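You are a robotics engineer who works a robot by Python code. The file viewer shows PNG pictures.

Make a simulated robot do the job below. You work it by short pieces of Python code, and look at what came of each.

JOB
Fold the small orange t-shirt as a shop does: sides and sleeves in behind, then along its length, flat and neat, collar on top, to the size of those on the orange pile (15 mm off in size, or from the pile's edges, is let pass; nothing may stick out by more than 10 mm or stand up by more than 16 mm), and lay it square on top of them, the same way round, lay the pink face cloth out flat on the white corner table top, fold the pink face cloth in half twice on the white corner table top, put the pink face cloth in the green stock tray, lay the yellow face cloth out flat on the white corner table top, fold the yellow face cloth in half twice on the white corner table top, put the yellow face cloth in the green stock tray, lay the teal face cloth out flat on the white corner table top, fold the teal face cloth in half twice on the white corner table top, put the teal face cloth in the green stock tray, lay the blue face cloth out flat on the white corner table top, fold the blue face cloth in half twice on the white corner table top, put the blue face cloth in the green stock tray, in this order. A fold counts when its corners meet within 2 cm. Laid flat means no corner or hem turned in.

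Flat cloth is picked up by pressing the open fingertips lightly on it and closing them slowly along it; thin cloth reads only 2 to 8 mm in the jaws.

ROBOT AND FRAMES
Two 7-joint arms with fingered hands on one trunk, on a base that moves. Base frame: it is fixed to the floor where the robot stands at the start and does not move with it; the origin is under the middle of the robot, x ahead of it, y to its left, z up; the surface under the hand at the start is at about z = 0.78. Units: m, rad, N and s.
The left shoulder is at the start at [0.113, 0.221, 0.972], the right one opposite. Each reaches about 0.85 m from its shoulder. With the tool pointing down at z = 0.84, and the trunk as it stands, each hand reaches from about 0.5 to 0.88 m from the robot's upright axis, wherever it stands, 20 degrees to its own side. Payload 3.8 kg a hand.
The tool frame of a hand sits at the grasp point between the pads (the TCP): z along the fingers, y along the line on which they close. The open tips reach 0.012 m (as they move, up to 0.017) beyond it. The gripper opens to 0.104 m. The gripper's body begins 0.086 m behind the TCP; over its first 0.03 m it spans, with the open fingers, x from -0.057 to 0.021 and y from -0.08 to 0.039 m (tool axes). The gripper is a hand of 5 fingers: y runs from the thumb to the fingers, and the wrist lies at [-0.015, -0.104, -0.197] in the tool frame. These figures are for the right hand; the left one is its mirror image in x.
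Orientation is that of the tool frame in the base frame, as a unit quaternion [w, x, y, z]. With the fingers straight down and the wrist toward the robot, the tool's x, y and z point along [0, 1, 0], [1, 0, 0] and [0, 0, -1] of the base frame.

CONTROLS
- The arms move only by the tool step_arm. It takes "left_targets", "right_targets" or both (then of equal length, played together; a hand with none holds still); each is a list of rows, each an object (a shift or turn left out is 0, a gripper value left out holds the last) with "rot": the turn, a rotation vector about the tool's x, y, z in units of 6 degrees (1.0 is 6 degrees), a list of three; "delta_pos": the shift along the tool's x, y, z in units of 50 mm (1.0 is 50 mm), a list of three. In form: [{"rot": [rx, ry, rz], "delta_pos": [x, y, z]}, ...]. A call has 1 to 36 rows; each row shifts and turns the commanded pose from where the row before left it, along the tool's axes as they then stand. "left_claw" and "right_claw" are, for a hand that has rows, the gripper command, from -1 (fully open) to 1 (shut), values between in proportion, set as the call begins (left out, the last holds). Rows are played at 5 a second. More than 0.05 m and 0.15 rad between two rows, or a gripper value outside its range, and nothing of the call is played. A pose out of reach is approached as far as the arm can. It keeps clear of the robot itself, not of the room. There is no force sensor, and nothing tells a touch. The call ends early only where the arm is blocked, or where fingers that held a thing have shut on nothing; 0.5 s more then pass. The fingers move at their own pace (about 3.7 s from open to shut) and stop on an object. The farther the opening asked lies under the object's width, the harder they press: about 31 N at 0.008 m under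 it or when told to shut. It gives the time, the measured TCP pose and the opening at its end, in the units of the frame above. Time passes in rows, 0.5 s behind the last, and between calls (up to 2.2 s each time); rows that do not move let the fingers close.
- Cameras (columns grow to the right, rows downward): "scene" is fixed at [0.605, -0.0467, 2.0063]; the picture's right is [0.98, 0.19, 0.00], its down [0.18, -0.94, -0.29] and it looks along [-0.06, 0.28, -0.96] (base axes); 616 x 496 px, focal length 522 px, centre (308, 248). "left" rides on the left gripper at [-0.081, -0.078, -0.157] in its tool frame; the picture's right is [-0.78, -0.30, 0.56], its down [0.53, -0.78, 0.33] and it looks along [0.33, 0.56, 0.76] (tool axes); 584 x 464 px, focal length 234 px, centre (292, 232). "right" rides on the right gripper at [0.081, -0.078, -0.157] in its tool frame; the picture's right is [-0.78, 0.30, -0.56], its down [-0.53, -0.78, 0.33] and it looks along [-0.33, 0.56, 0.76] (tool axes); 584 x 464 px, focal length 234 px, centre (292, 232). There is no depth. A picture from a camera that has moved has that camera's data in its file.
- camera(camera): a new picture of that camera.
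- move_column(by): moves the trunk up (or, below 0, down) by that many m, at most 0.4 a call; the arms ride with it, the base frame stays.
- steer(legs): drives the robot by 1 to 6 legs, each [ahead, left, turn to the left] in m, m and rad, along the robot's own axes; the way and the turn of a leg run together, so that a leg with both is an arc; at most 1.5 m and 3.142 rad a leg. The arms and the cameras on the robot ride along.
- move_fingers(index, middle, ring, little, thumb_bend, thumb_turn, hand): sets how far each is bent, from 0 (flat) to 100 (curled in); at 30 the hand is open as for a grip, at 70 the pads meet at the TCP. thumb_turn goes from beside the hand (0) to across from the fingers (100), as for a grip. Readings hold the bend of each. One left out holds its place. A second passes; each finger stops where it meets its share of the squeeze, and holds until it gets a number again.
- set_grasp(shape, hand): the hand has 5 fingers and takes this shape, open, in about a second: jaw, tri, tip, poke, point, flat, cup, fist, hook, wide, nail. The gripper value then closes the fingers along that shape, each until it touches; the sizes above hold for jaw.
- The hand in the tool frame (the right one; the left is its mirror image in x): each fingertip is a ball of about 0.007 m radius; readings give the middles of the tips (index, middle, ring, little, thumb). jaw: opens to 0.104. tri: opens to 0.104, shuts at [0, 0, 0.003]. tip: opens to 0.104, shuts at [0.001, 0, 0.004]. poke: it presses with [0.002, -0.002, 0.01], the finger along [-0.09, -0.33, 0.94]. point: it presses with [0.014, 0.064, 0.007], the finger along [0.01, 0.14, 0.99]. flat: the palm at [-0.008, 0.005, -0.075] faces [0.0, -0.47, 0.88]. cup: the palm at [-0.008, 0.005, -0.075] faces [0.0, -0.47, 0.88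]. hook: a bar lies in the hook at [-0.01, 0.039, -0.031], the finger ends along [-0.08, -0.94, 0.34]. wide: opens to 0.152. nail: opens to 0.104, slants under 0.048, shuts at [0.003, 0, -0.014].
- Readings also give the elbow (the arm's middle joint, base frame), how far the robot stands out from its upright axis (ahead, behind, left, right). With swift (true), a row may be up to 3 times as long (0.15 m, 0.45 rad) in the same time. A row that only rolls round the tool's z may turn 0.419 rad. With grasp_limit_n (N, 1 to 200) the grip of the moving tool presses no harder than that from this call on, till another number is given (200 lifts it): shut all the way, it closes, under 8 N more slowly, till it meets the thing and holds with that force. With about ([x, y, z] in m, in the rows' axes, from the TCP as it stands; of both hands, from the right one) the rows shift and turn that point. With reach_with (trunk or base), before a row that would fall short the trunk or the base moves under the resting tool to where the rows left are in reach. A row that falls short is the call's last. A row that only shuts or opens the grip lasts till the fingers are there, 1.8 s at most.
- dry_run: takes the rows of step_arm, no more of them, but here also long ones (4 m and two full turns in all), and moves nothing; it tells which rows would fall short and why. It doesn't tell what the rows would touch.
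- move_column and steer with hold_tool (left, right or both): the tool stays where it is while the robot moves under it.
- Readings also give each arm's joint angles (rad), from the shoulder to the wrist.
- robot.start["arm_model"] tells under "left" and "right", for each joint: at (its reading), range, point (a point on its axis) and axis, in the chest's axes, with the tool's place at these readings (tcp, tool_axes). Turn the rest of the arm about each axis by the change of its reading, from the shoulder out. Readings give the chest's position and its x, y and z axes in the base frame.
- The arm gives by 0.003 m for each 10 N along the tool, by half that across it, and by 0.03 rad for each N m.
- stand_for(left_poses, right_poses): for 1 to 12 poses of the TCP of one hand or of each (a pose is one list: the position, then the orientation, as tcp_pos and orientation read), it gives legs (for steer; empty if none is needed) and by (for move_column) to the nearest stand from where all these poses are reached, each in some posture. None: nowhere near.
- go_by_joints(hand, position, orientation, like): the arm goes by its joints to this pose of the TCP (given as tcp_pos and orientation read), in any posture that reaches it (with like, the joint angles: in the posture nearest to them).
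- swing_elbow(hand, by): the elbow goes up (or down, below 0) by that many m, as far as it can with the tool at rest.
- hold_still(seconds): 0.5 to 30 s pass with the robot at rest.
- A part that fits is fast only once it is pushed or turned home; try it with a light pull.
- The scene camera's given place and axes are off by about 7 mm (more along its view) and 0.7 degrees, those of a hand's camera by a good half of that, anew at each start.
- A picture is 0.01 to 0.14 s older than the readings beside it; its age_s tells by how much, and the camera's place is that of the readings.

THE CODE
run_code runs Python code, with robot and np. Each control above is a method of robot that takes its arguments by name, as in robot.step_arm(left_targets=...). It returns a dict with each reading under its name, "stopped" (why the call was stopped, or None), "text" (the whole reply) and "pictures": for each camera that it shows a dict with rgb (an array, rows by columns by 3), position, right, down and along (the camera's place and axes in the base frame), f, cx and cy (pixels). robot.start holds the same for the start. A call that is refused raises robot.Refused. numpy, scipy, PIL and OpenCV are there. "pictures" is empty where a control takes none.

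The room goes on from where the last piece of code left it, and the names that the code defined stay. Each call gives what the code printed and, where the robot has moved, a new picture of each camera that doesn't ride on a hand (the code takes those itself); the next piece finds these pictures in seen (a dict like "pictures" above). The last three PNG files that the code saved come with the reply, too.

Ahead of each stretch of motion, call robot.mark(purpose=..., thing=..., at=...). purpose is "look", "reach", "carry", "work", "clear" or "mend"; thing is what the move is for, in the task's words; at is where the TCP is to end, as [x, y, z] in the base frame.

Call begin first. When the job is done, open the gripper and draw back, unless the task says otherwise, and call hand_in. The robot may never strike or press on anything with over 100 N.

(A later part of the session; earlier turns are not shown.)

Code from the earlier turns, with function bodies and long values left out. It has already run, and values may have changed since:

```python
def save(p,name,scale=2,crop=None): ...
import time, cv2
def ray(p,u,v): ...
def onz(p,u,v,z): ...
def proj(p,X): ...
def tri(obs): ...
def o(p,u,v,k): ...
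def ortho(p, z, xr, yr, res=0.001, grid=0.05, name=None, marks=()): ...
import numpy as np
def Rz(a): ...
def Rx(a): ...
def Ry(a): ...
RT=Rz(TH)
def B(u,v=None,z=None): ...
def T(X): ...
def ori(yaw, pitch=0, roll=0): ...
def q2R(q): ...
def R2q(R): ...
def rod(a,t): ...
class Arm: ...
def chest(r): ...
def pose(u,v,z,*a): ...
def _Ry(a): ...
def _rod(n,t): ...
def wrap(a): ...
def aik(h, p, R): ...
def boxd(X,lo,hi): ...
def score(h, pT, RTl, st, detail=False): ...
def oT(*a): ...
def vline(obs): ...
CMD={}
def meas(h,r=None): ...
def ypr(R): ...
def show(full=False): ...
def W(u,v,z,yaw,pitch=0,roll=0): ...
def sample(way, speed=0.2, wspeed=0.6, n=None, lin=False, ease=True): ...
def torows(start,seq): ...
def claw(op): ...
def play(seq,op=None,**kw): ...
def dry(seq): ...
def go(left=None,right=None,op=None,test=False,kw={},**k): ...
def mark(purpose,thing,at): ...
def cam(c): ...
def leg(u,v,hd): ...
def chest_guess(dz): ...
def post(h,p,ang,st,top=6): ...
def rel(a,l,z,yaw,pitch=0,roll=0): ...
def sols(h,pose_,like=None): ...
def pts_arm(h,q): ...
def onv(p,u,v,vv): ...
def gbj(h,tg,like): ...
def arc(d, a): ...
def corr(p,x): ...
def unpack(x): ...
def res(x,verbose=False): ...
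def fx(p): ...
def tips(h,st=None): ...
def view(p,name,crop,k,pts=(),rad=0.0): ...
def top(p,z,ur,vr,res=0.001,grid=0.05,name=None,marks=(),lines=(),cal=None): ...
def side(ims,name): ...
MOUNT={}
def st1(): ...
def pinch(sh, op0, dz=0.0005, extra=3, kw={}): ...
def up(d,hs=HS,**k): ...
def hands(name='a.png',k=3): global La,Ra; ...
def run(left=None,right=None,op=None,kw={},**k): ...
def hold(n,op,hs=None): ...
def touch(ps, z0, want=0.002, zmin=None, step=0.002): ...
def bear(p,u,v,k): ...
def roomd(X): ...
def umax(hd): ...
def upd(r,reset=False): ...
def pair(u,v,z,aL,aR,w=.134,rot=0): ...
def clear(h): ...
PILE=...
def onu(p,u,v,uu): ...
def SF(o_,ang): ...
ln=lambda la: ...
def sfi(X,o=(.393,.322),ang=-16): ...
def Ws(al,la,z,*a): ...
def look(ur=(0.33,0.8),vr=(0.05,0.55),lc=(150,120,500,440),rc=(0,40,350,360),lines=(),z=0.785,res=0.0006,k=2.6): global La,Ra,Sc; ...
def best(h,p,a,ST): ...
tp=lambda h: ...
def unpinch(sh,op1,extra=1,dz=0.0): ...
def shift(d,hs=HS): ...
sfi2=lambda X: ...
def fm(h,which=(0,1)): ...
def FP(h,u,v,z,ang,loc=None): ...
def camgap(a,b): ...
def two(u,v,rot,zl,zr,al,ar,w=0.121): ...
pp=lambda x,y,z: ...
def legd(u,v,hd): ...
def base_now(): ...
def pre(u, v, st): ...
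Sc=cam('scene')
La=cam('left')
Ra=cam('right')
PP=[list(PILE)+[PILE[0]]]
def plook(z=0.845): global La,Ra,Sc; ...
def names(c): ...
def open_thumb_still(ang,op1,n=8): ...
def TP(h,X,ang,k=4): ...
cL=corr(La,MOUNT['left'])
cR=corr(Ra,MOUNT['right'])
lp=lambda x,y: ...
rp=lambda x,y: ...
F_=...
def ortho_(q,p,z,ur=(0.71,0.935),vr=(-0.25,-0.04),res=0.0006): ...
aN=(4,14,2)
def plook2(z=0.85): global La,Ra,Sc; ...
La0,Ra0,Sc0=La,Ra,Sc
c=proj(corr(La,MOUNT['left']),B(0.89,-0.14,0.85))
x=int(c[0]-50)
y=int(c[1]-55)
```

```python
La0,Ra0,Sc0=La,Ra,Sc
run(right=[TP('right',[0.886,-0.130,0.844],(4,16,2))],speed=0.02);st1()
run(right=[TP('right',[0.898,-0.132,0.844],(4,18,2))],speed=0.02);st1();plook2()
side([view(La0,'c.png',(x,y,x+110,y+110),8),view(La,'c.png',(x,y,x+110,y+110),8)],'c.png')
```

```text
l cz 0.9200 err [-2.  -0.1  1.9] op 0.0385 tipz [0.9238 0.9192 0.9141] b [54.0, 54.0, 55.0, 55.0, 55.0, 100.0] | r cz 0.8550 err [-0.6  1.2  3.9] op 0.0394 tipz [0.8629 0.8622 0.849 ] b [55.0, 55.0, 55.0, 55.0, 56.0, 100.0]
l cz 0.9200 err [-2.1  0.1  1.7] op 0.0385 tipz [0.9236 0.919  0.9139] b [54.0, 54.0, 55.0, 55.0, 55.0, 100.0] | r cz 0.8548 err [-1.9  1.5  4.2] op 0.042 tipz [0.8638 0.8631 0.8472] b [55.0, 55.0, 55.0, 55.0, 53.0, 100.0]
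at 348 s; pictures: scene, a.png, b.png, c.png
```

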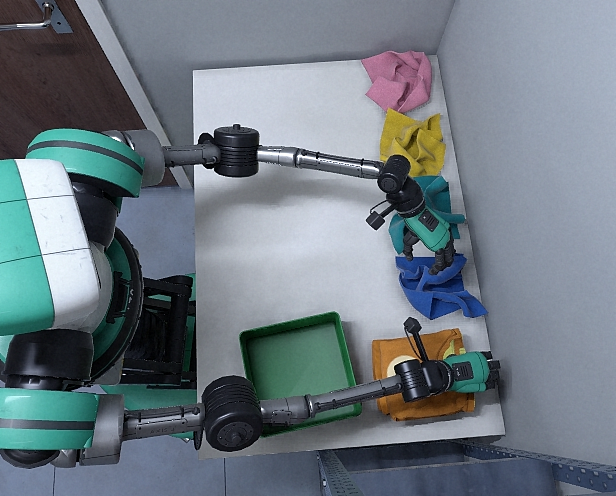

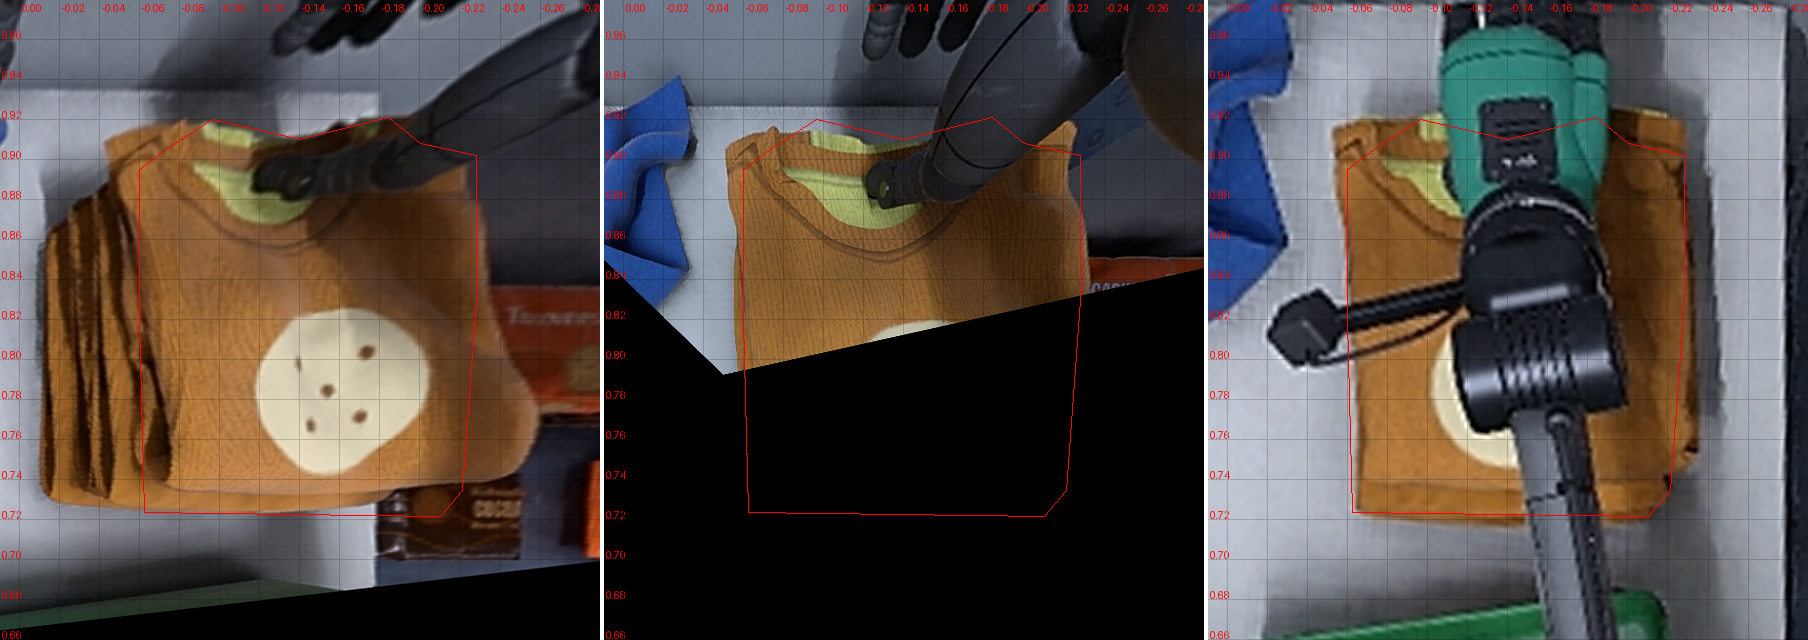

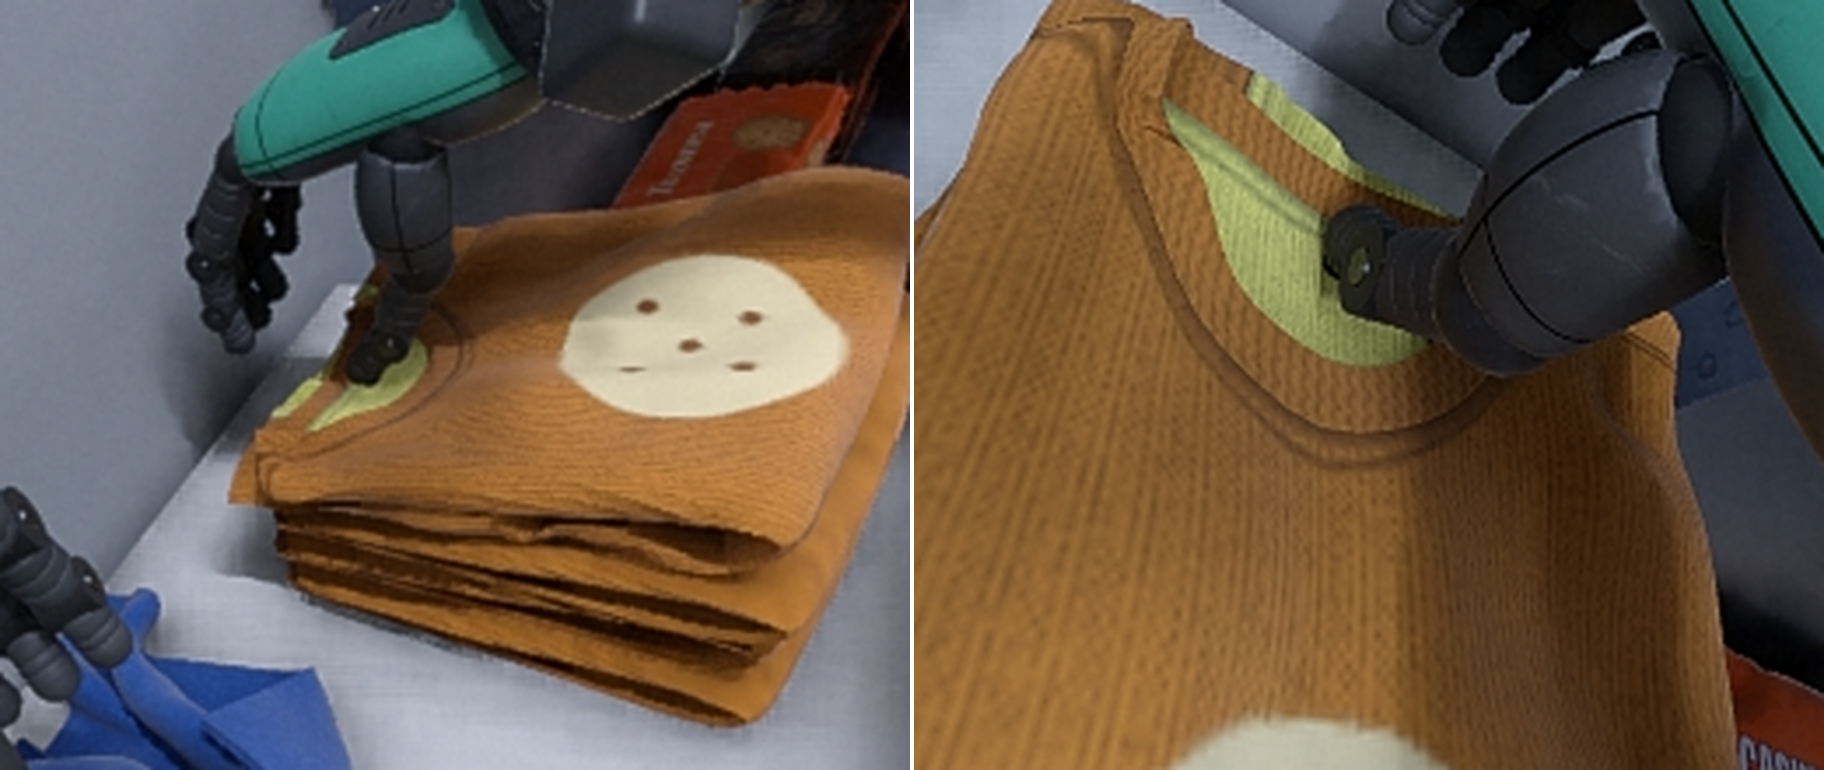

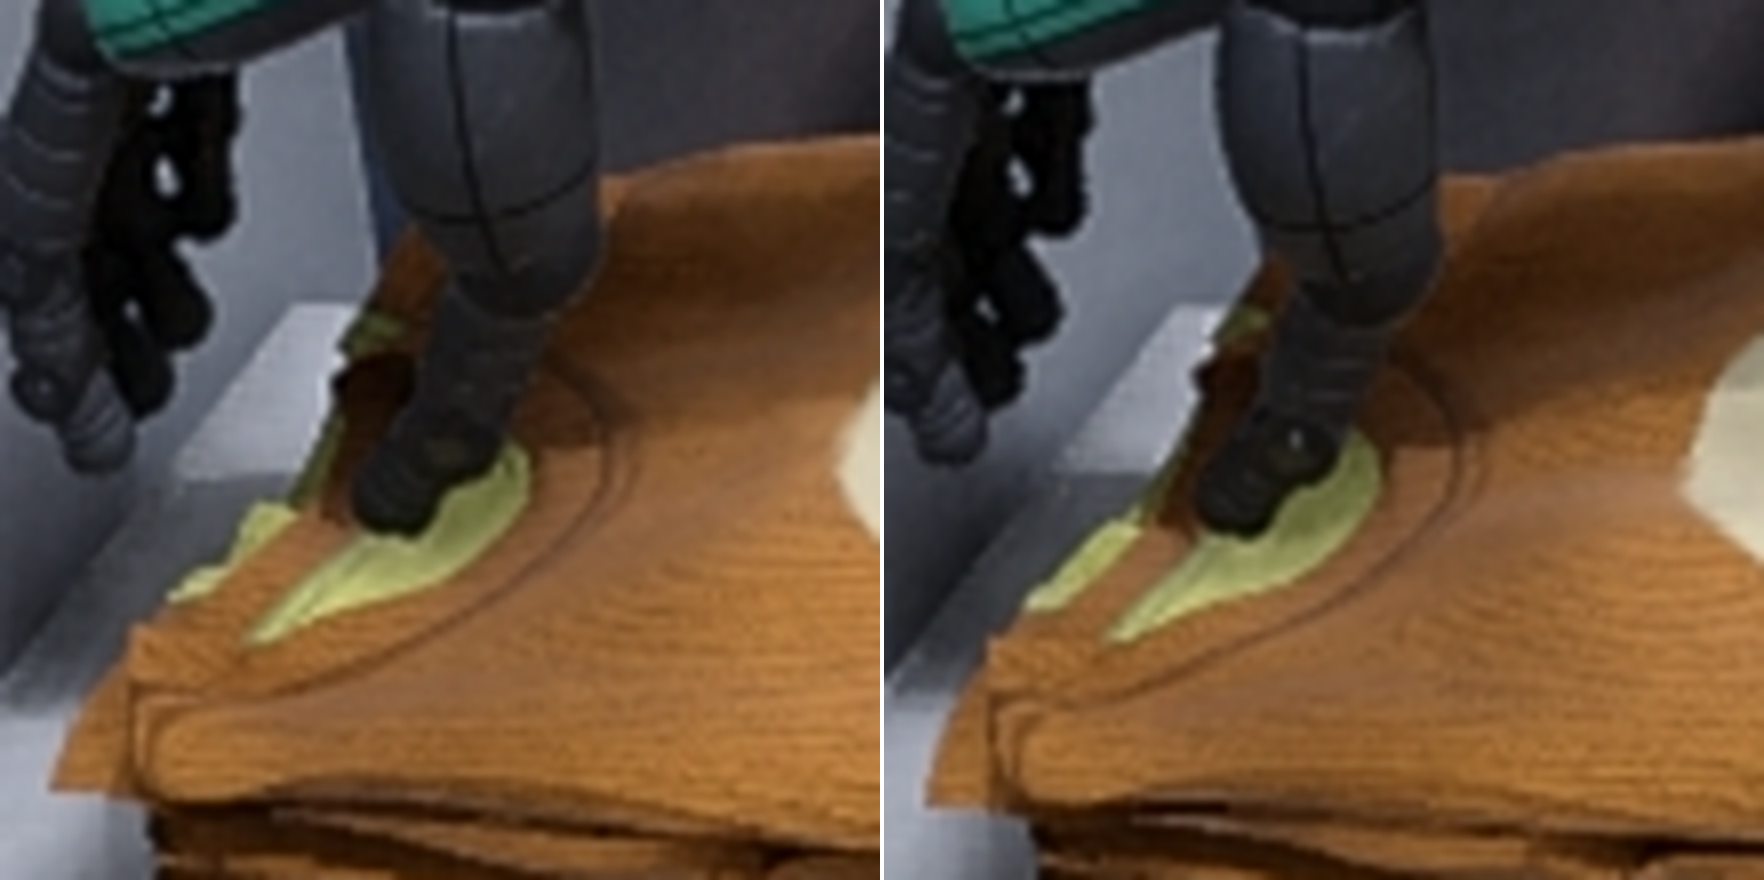

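```python
aLf=(-38,0,-10);aRf=(-2,0,4)
mark('mend','orange t-shirt: draw the packet back on the pile',W(0.738,-0.083,0.855,*aLf))
wl=[W(0.83,0.06,0.93,-40,8,-14),W(0.785,-0.03,0.92,-38,2,-11),W(0.766,-0.092,0.89,*aLf)]
wr=[TP('right',[0.892,-0.135,0.875],(4,17,2)),W(0.82,-0.19,0.915,0,6,4),W(0.77,-0.207,0.89,*aRf)]
sq=sample({'left':wl,'right':wr},speed=0.1);print(min(camgap(a,b) for a,b in zip(sq['left'],sq['right'])))
run(left=wl,right=wr,speed=0.1,op={'left':0.008,'right':0.008});clear('right');st1()
for z in (0.862,0.856):
    run(left=[W(0.766,-0.092,z,*aLf)],right=[W(0.77,-0.207,z,*aRf)],speed=0.04);st1()
plook(0.85)
```

```text
0.05431084308134944
right clearance 0.011 at [ 0.58 -0.26  1.07] wrist [ 0.663 -0.232  1.087]
l cz 0.8900 err [-1.3 -0.2  1. ] op 0.0067 tipz [0.8887 0.8851 0.8879] b [67.0, 66.0, 67.0, 66.0, 68.0, 100.0] | r cz 0.8900 err [-0.6  1.1  1.7] op 0.0056 tipz [0.8888 0.887  0.8882] b [67.0, 67.0, 67.0, 67.0, 68.0, 100.0]
l cz 0.8620 err [-1.5 -0.6  1.9] op 0.0067 tipz [0.8616 0.858  0.8608] b [67.0, 67.0, 67.0, 66.0, 68.0, 100.0] | r cz 0.8620 err [-0.7  1.3  1.6] op 0.0056 tipz [0.8607 0.8589 0.8601] b [67.0, 67.0, 67.0, 67.0, 68.0, 100.0]
l cz 0.8560 err [-1.6 -0.9  2.5] op 0.007 tipz [0.8562 0.8526 0.8554] b [67.0, 67.0, 68.0, 66.0, 67.0, 100.0] | r cz 0.8560 err [-0.7  0.7  2.4] op 0.0056 tipz [0.8555 0.8537 0.8549] b [67.0, 67.0, 67.0, 67.0, 68.0, 100.0]
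at 353 s; pictures: scene, a.png, b.png
```

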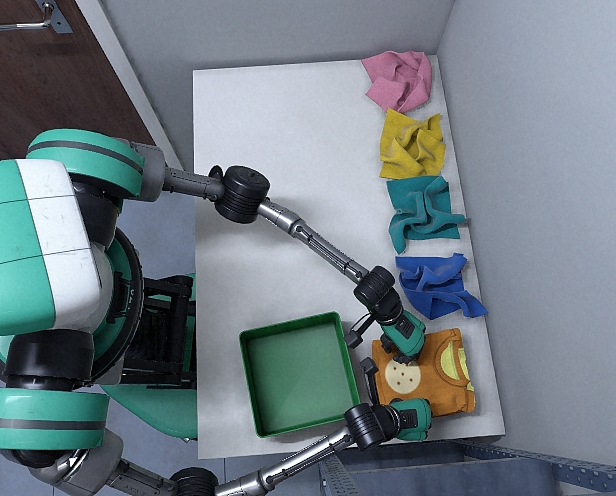

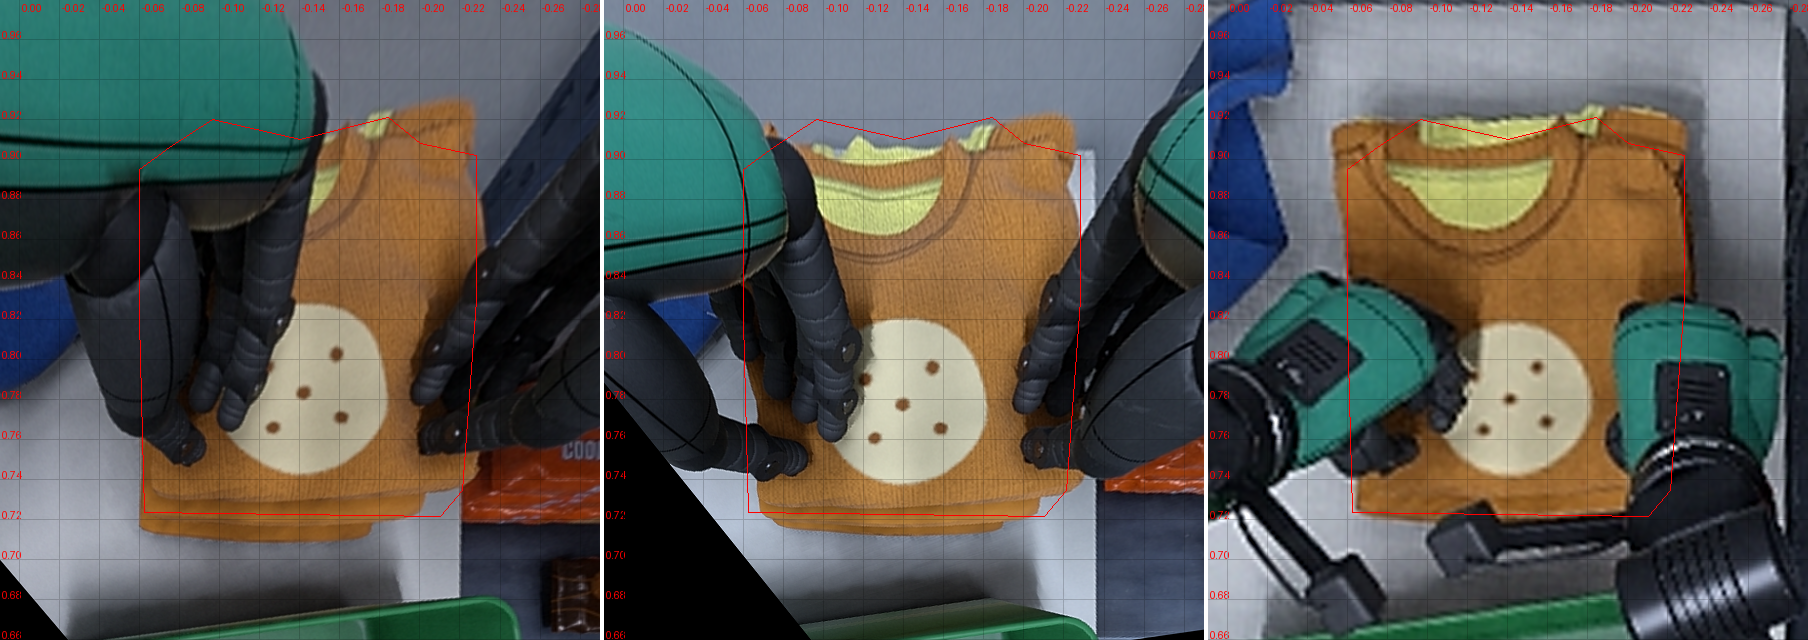

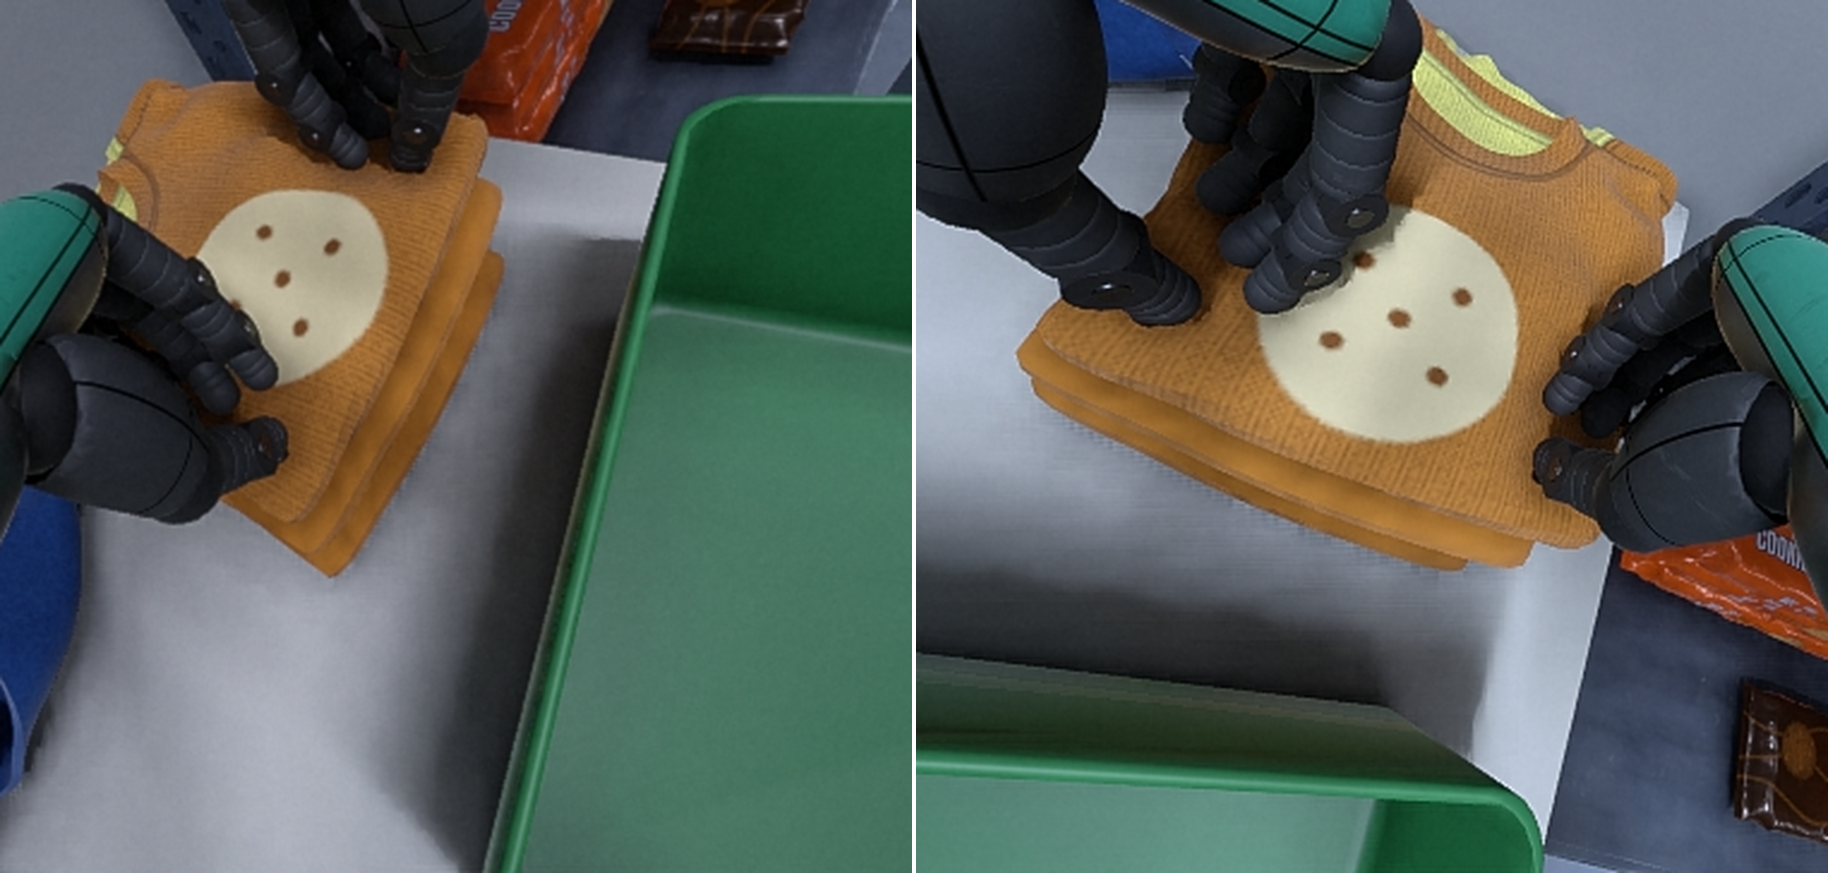

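```python
show()
upd(robot.swing_elbow(hand='right',by=-0.06));clear('right');show()
run(left=[W(0.766,-0.092,0.854,*aLf)],right=[W(0.77,-0.207,0.854,*aRf)],speed=0.03);st1()
run(left=[W(0.752,-0.088,0.854,*aLf)],right=[W(0.754,-0.203,0.854,*aRf)],speed=0.025);st1();clear('right')
plook(0.85)
```

```text
left T [ 0.7644 -0.0929  0.8585] ypr [-38.1   0.2 -10.1] err [-1.6 -0.9  2.5] open 0.007 elb [0.47 0.23 1.02] q [ 1.07  0.15 -0.87  1.12  0.82 -1.07  0.18]
right T [ 0.7693 -0.2063  0.8584] ypr [-1.8  0.3  4.2] err [-0.7  0.7  2.4] open 0.0056 elb [ 0.36 -0.34  1.  ] q [ 0.93  0.48 -0.72  1.39  0.61 -1.18  0.48]
t 352.8 base [0.146 0.03 ] -7.4 chest [0.152 0.029 1.173] pitch 6.7 [-0.245, 0.211]
right clearance 0.03 at [ 0.63 -0.23  1.04] wrist [ 0.662 -0.233  1.053]
left T [ 0.7642 -0.0931  0.8582] ypr [-38.1   0.2 -10.1] err [-1.8 -1.1  2.2] open 0.0083 elb [0.47 0.23 1.02] q [ 1.07  0.15 -0.87  1.12  0.82 -1.07  0.18]
right T [ 0.7693 -0.2066  0.8584] ypr [-1.9  0.4  4.3] err [-0.7  0.4  2.4] open 0.01 elb [ 0.35 -0.24  0.95] q [ 0.73  0.07 -0.16  1.39  0.18 -1.33  0.09]
t 354.2 base [0.146 0.03 ] -7.4 chest [0.152 0.028 1.174] pitch 6.7 [-0.245, 0.211]
l cz 0.8540 err [-1.3 -0.7  3.4] op 0.0072 tipz [0.8551 0.8517 0.8543] b [67.0, 67.0, 67.0, 66.0, 67.0, 100.0] | r cz 0.8540 err [-0.7  1.   2.6] op 0.0075 tipz [0.8536 0.8537 0.8568] b [71.0, 70.0, 70.0, 70.0, 75.0, 100.0]
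l cz 0.8540 err [-1.2 -0.2  3.5] op 0.0079 tipz [0.8553 0.8509 0.8542] b [67.0, 66.0, 67.0, 66.0, 66.0, 100.0] | r cz 0.8540 err [-0.   1.1  2.8] op 0.0061 tipz [0.8541 0.8529 0.8548] b [70.0, 69.0, 71.0, 71.0, 68.0, 100.0]
right clearance 0.032 at [ 0.62 -0.23  1.04] wrist [ 0.648 -0.227  1.052]
at 357 s; pictures: scene, a.png, b.png
```

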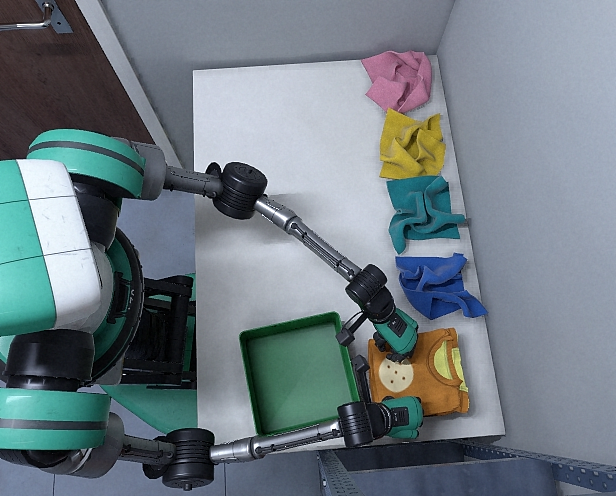

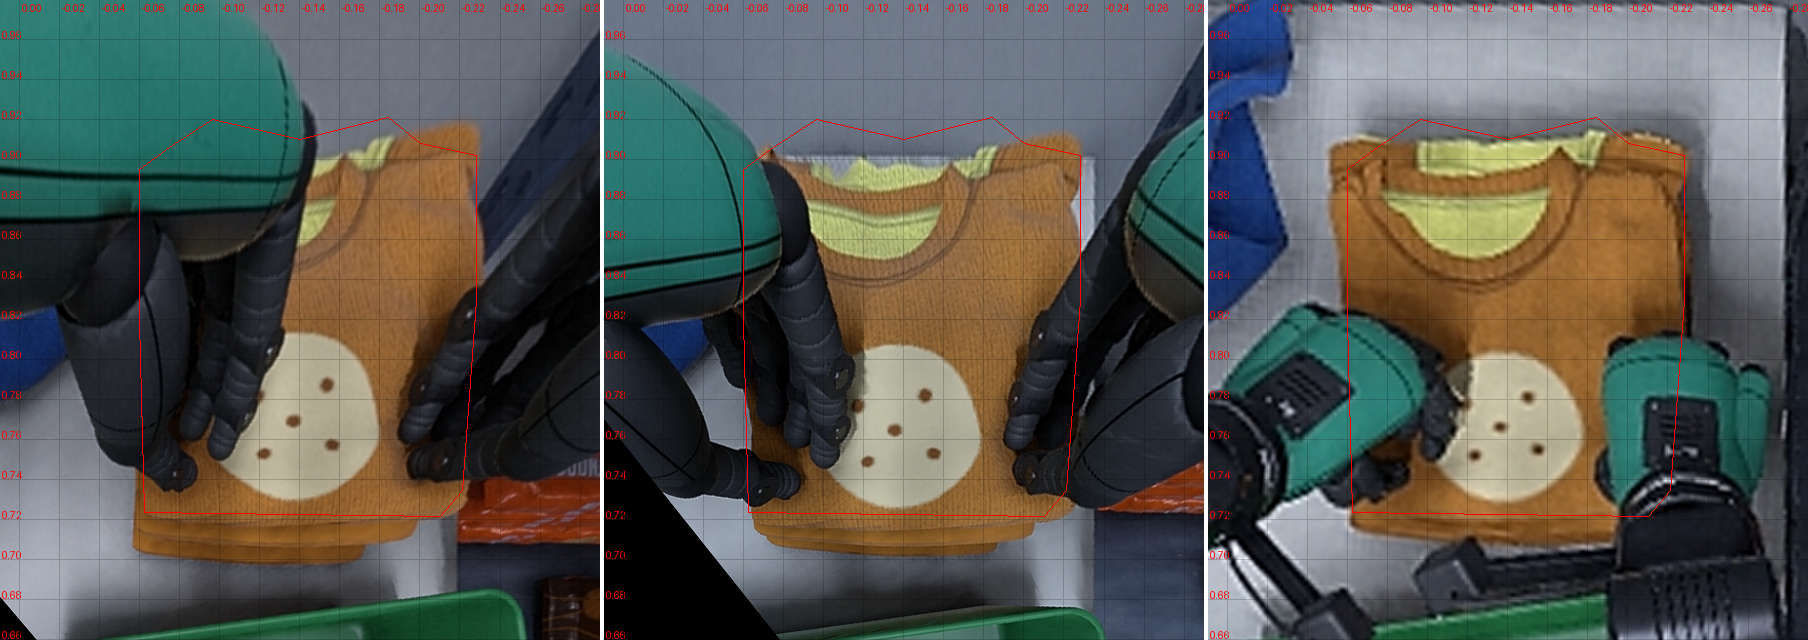

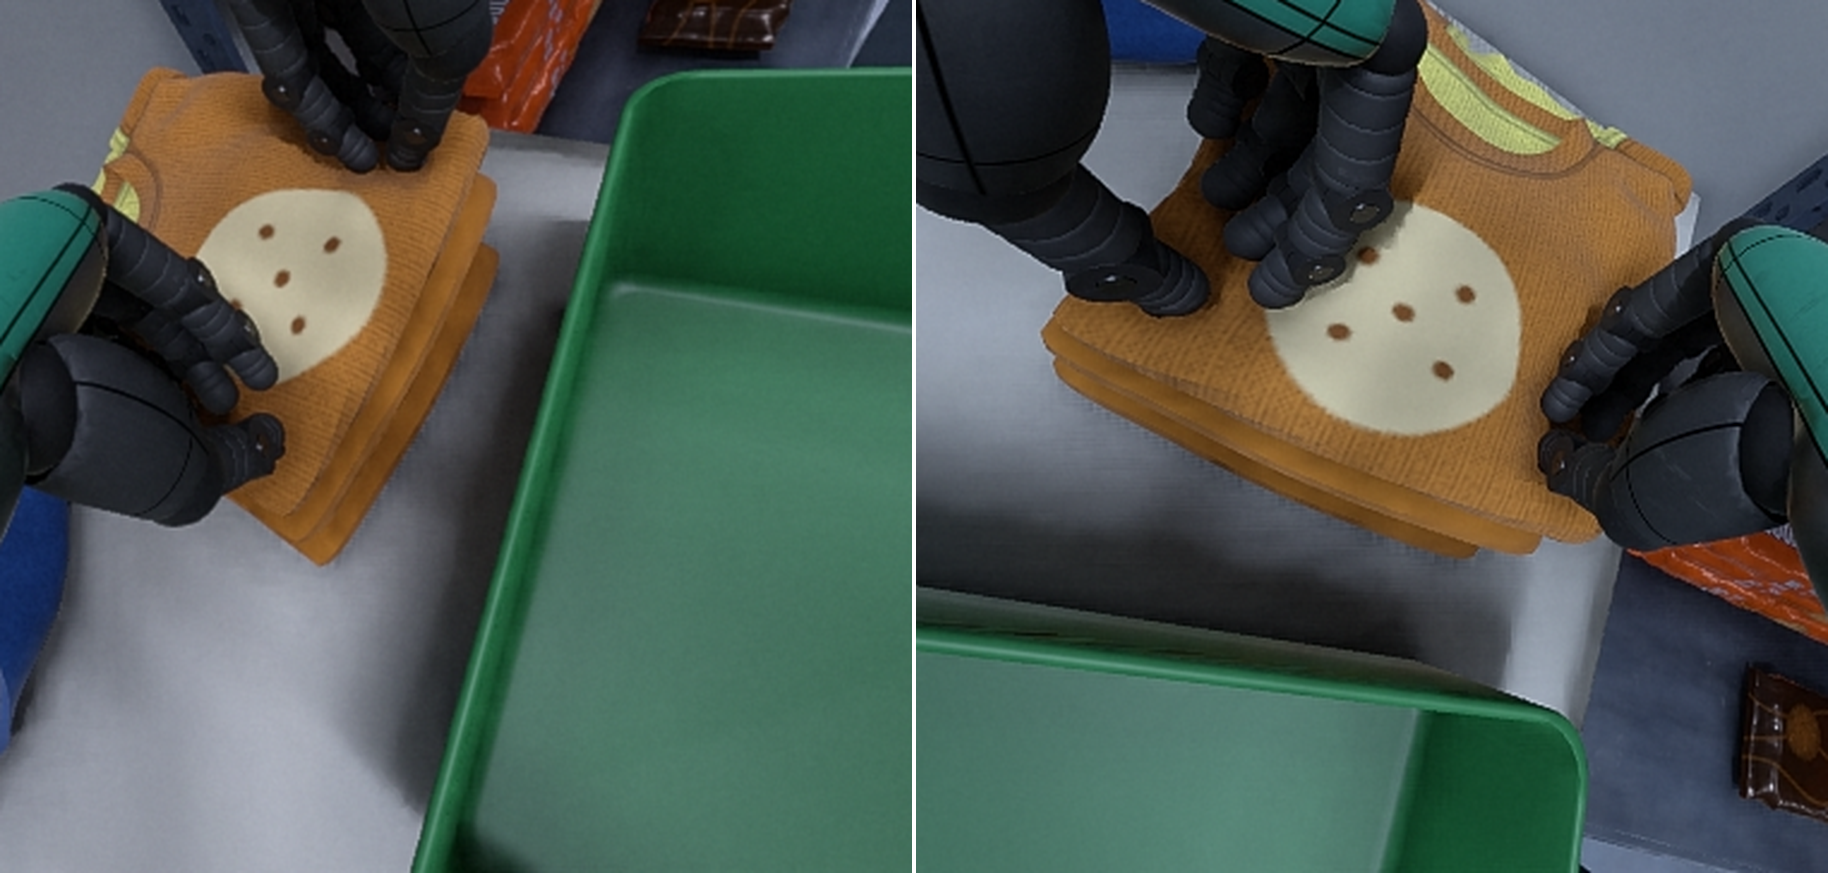

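```python
run(left=[W(0.752,-0.088,0.8565,*aLf)],right=[W(0.754,-0.203,0.8558,*aRf)],speed=0.03);st1()
run(left=[W(0.741,-0.087,0.8565,*aLf)],right=[W(0.741,-0.202,0.8558,*aRf)],speed=0.025);st1();clear('right')
PP=[[(p[0]-0.011,p[1]) for p in list(PILE)+[PILE[0]]]]
plook(0.85)
```

```text
l cz 0.8565 err [-1.1  0.3  1.2] op 0.0081 tipz [0.8559 0.8544 0.8583] b [71.0, 70.0, 70.0, 70.0, 67.0, 100.0] | r cz 0.8558 err [-0.5  1.6  1.8] op 0.006 tipz [0.8549 0.8536 0.8558] b [70.0, 69.0, 71.0, 71.0, 68.0, 100.0]
l cz 0.8565 err [-1.9 -0.1  2.5] op 0.0057 tipz [0.8558 0.8545 0.8576] b [70.0, 68.0, 71.0, 71.0, 68.0, 100.0] | r cz 0.8558 err [-0.5  1.5  1.9] op 0.0058 tipz [0.855  0.8537 0.8559] b [70.0, 69.0, 71.0, 71.0, 68.0, 100.0]
right clearance 0.032 at [ 0.61 -0.23  1.04] wrist [ 0.635 -0.226  1.054]
at 359 s; pictures: scene, a.png, b.png
```

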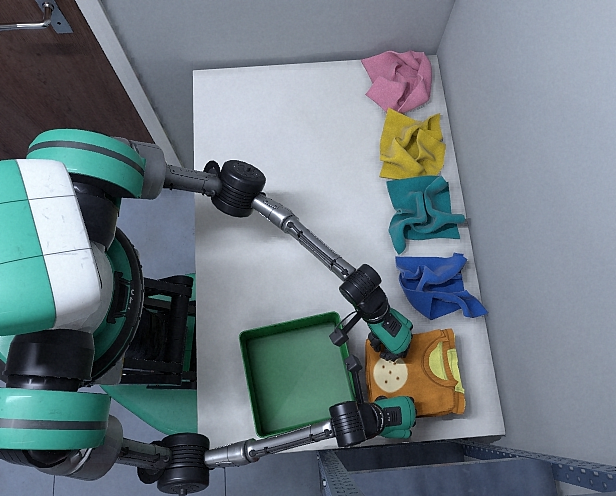

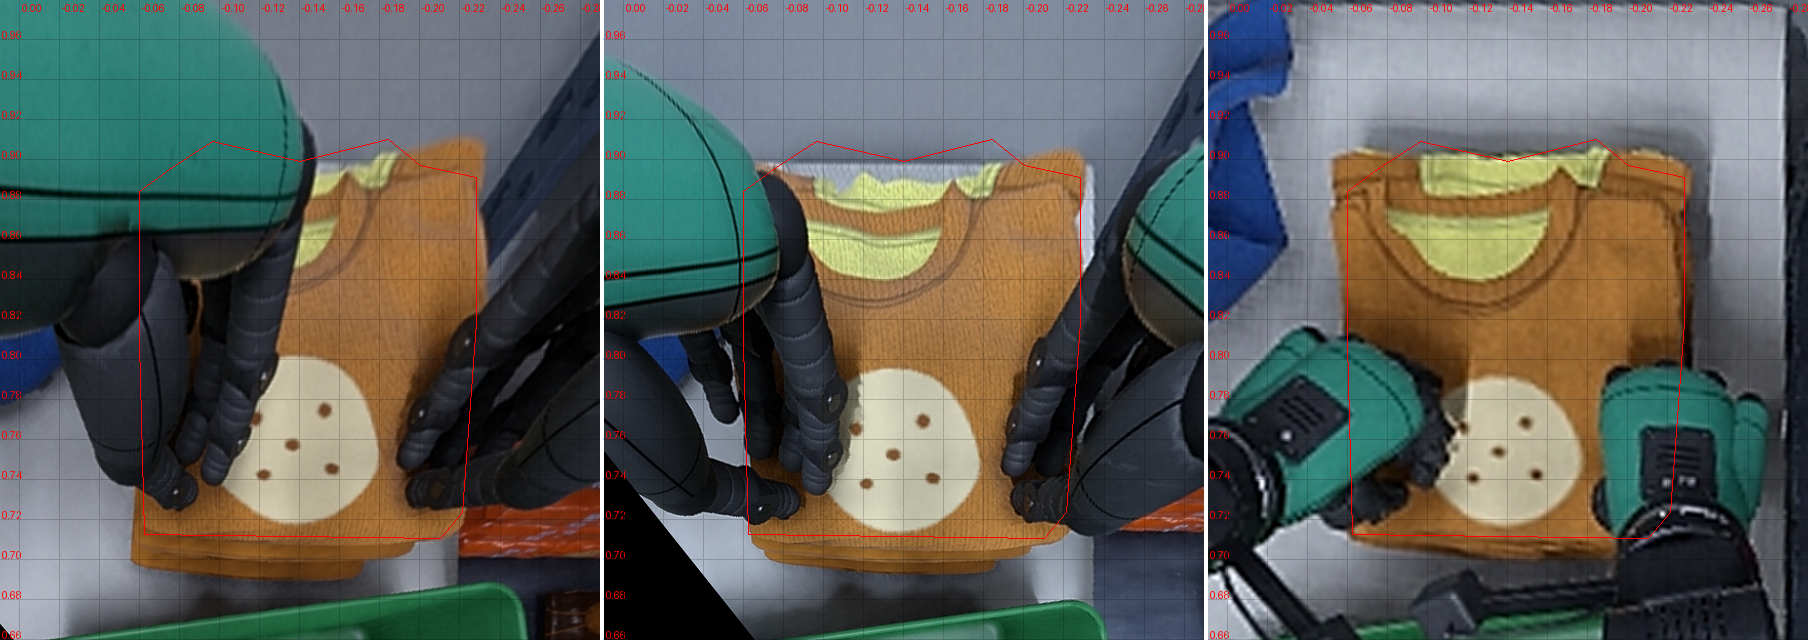

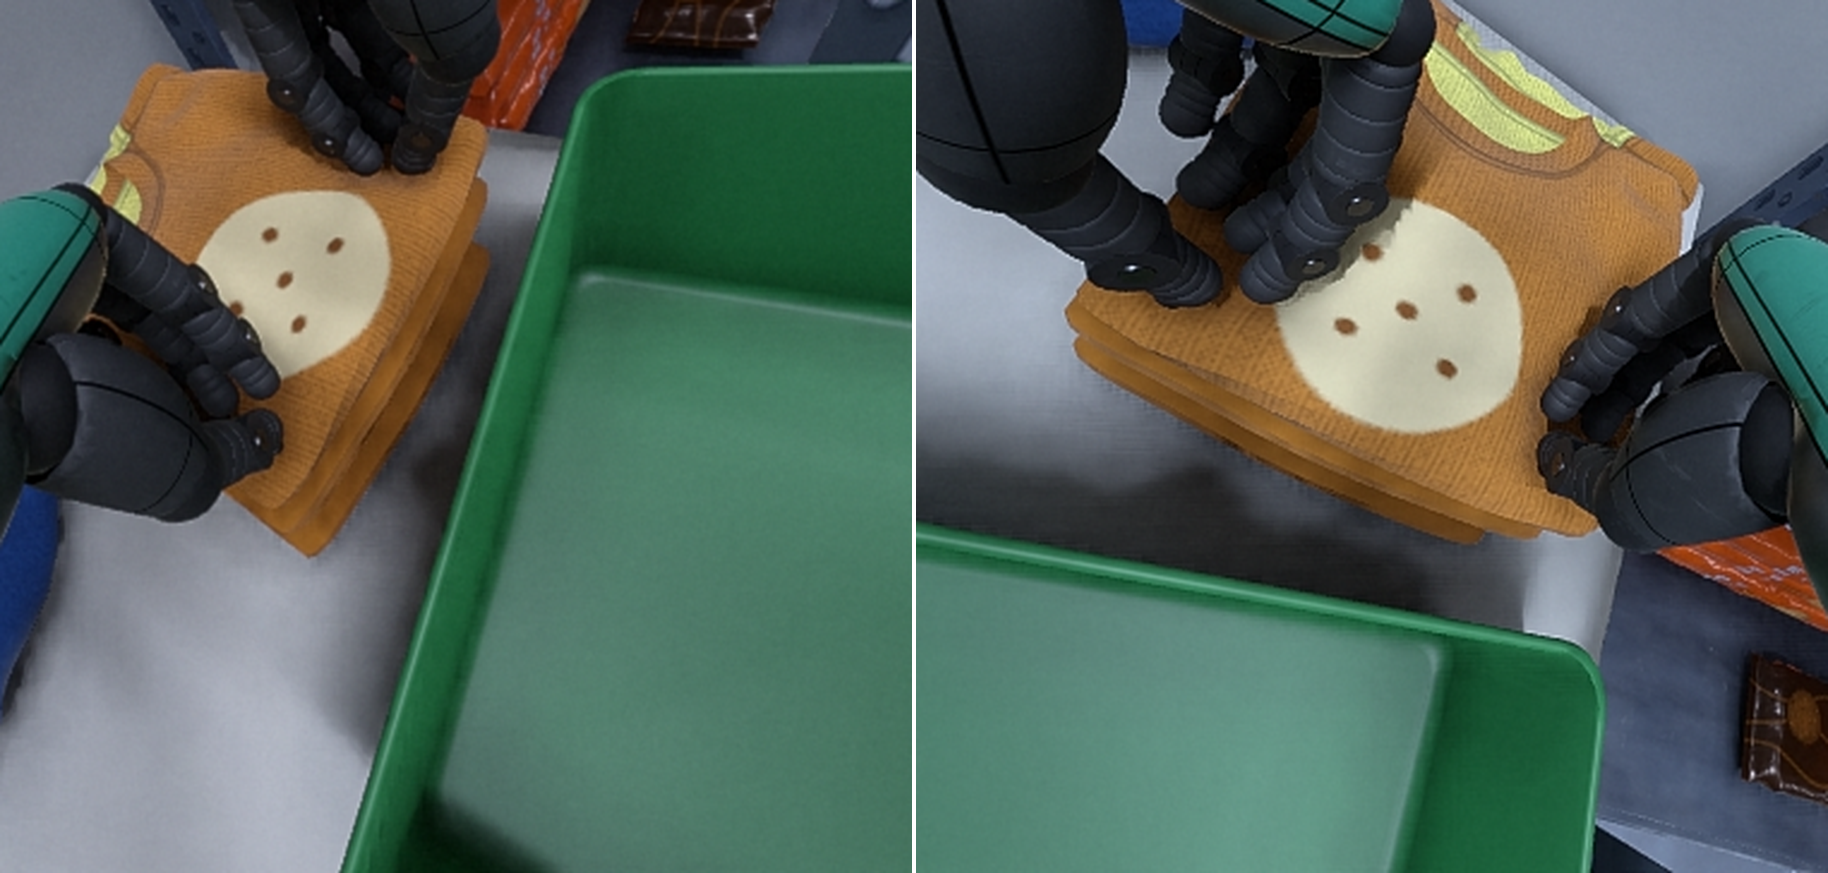

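```python
aLs=(-28,1,-14);aRs=(-2,1,4)
mark('mend','orange t-shirt: shoulders',W(0.862,-0.072,0.856,*aLs))
wl=[W(0.743,-0.085,0.885,*aLf),W(0.80,-0.07,0.905,-32,1,-12),W(0.855,-0.068,0.892,*aLs)]
wr=[W(0.743,-0.2,0.885,*aRf),W(0.80,-0.197,0.905,*aRs),W(0.852,-0.196,0.892,*aRs)]
sq=sample({'left':wl,'right':wr},speed=0.1);print(min(camgap(a,b) for a,b in zip(sq['left'],sq['right'])))
run(left=wl,right=wr,speed=0.1,op={'left':0.026,'right':0.026});clear('right');st1();show()
PP=[[(p[0]-0.018,p[1]) for p in list(PILE)+[PILE[0]]]]
plook(0.85)
mk=tp('left')+tp('right');kw_=dict(res=0.00025,grid=0.01,marks=mk)
side([top(La,0.852,(0.81,0.93),(-0.25,-0.03),cal=MOUNT['left'],**kw_),top(Ra,0.852,(0.81,0.93),(-0.25,-0.03),cal=MOUNT['right'],**kw_)],'c.png')
```

```text
0.052552644690863216
right clearance 0.033 at [ 0.57 -0.24  1.06] wrist [ 0.743 -0.221  1.088]
l cz 0.8920 err [-1.9  0.2  1.6] op 0.0273 tipz [0.8917 0.8879 0.8911] b [60.0, 60.0, 60.0, 60.0, 59.0, 100.0] | r cz 0.8920 err [-0.7  1.1  1.8] op 0.024 tipz [0.8906 0.8899 0.8907] b [60.0, 60.0, 60.0, 60.0, 61.0, 100.0]
left T [ 0.8531 -0.0678  0.8936] ypr [-27.9   0.7 -14. ] err [-1.9  0.2  1.6] open 0.0273 elb [0.49 0.19 1.08] q [ 1.3   0.   -0.75  0.6   0.89 -0.98  0.07]
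right T [ 0.8513 -0.1949  0.8938] ypr [-1.7  0.8  4. ] err [-0.7  1.1  1.8] open 0.024 elb [ 0.42 -0.26  1.04] q [ 1.15  0.16 -0.52  0.89  0.46 -1.14  0.23]
t 361.0 base [0.146 0.03 ] -7.4 chest [0.153 0.028 1.173] pitch 6.8 [-0.245, 0.211]
at 361 s; pictures: scene, a.png, b.png, c.png
```

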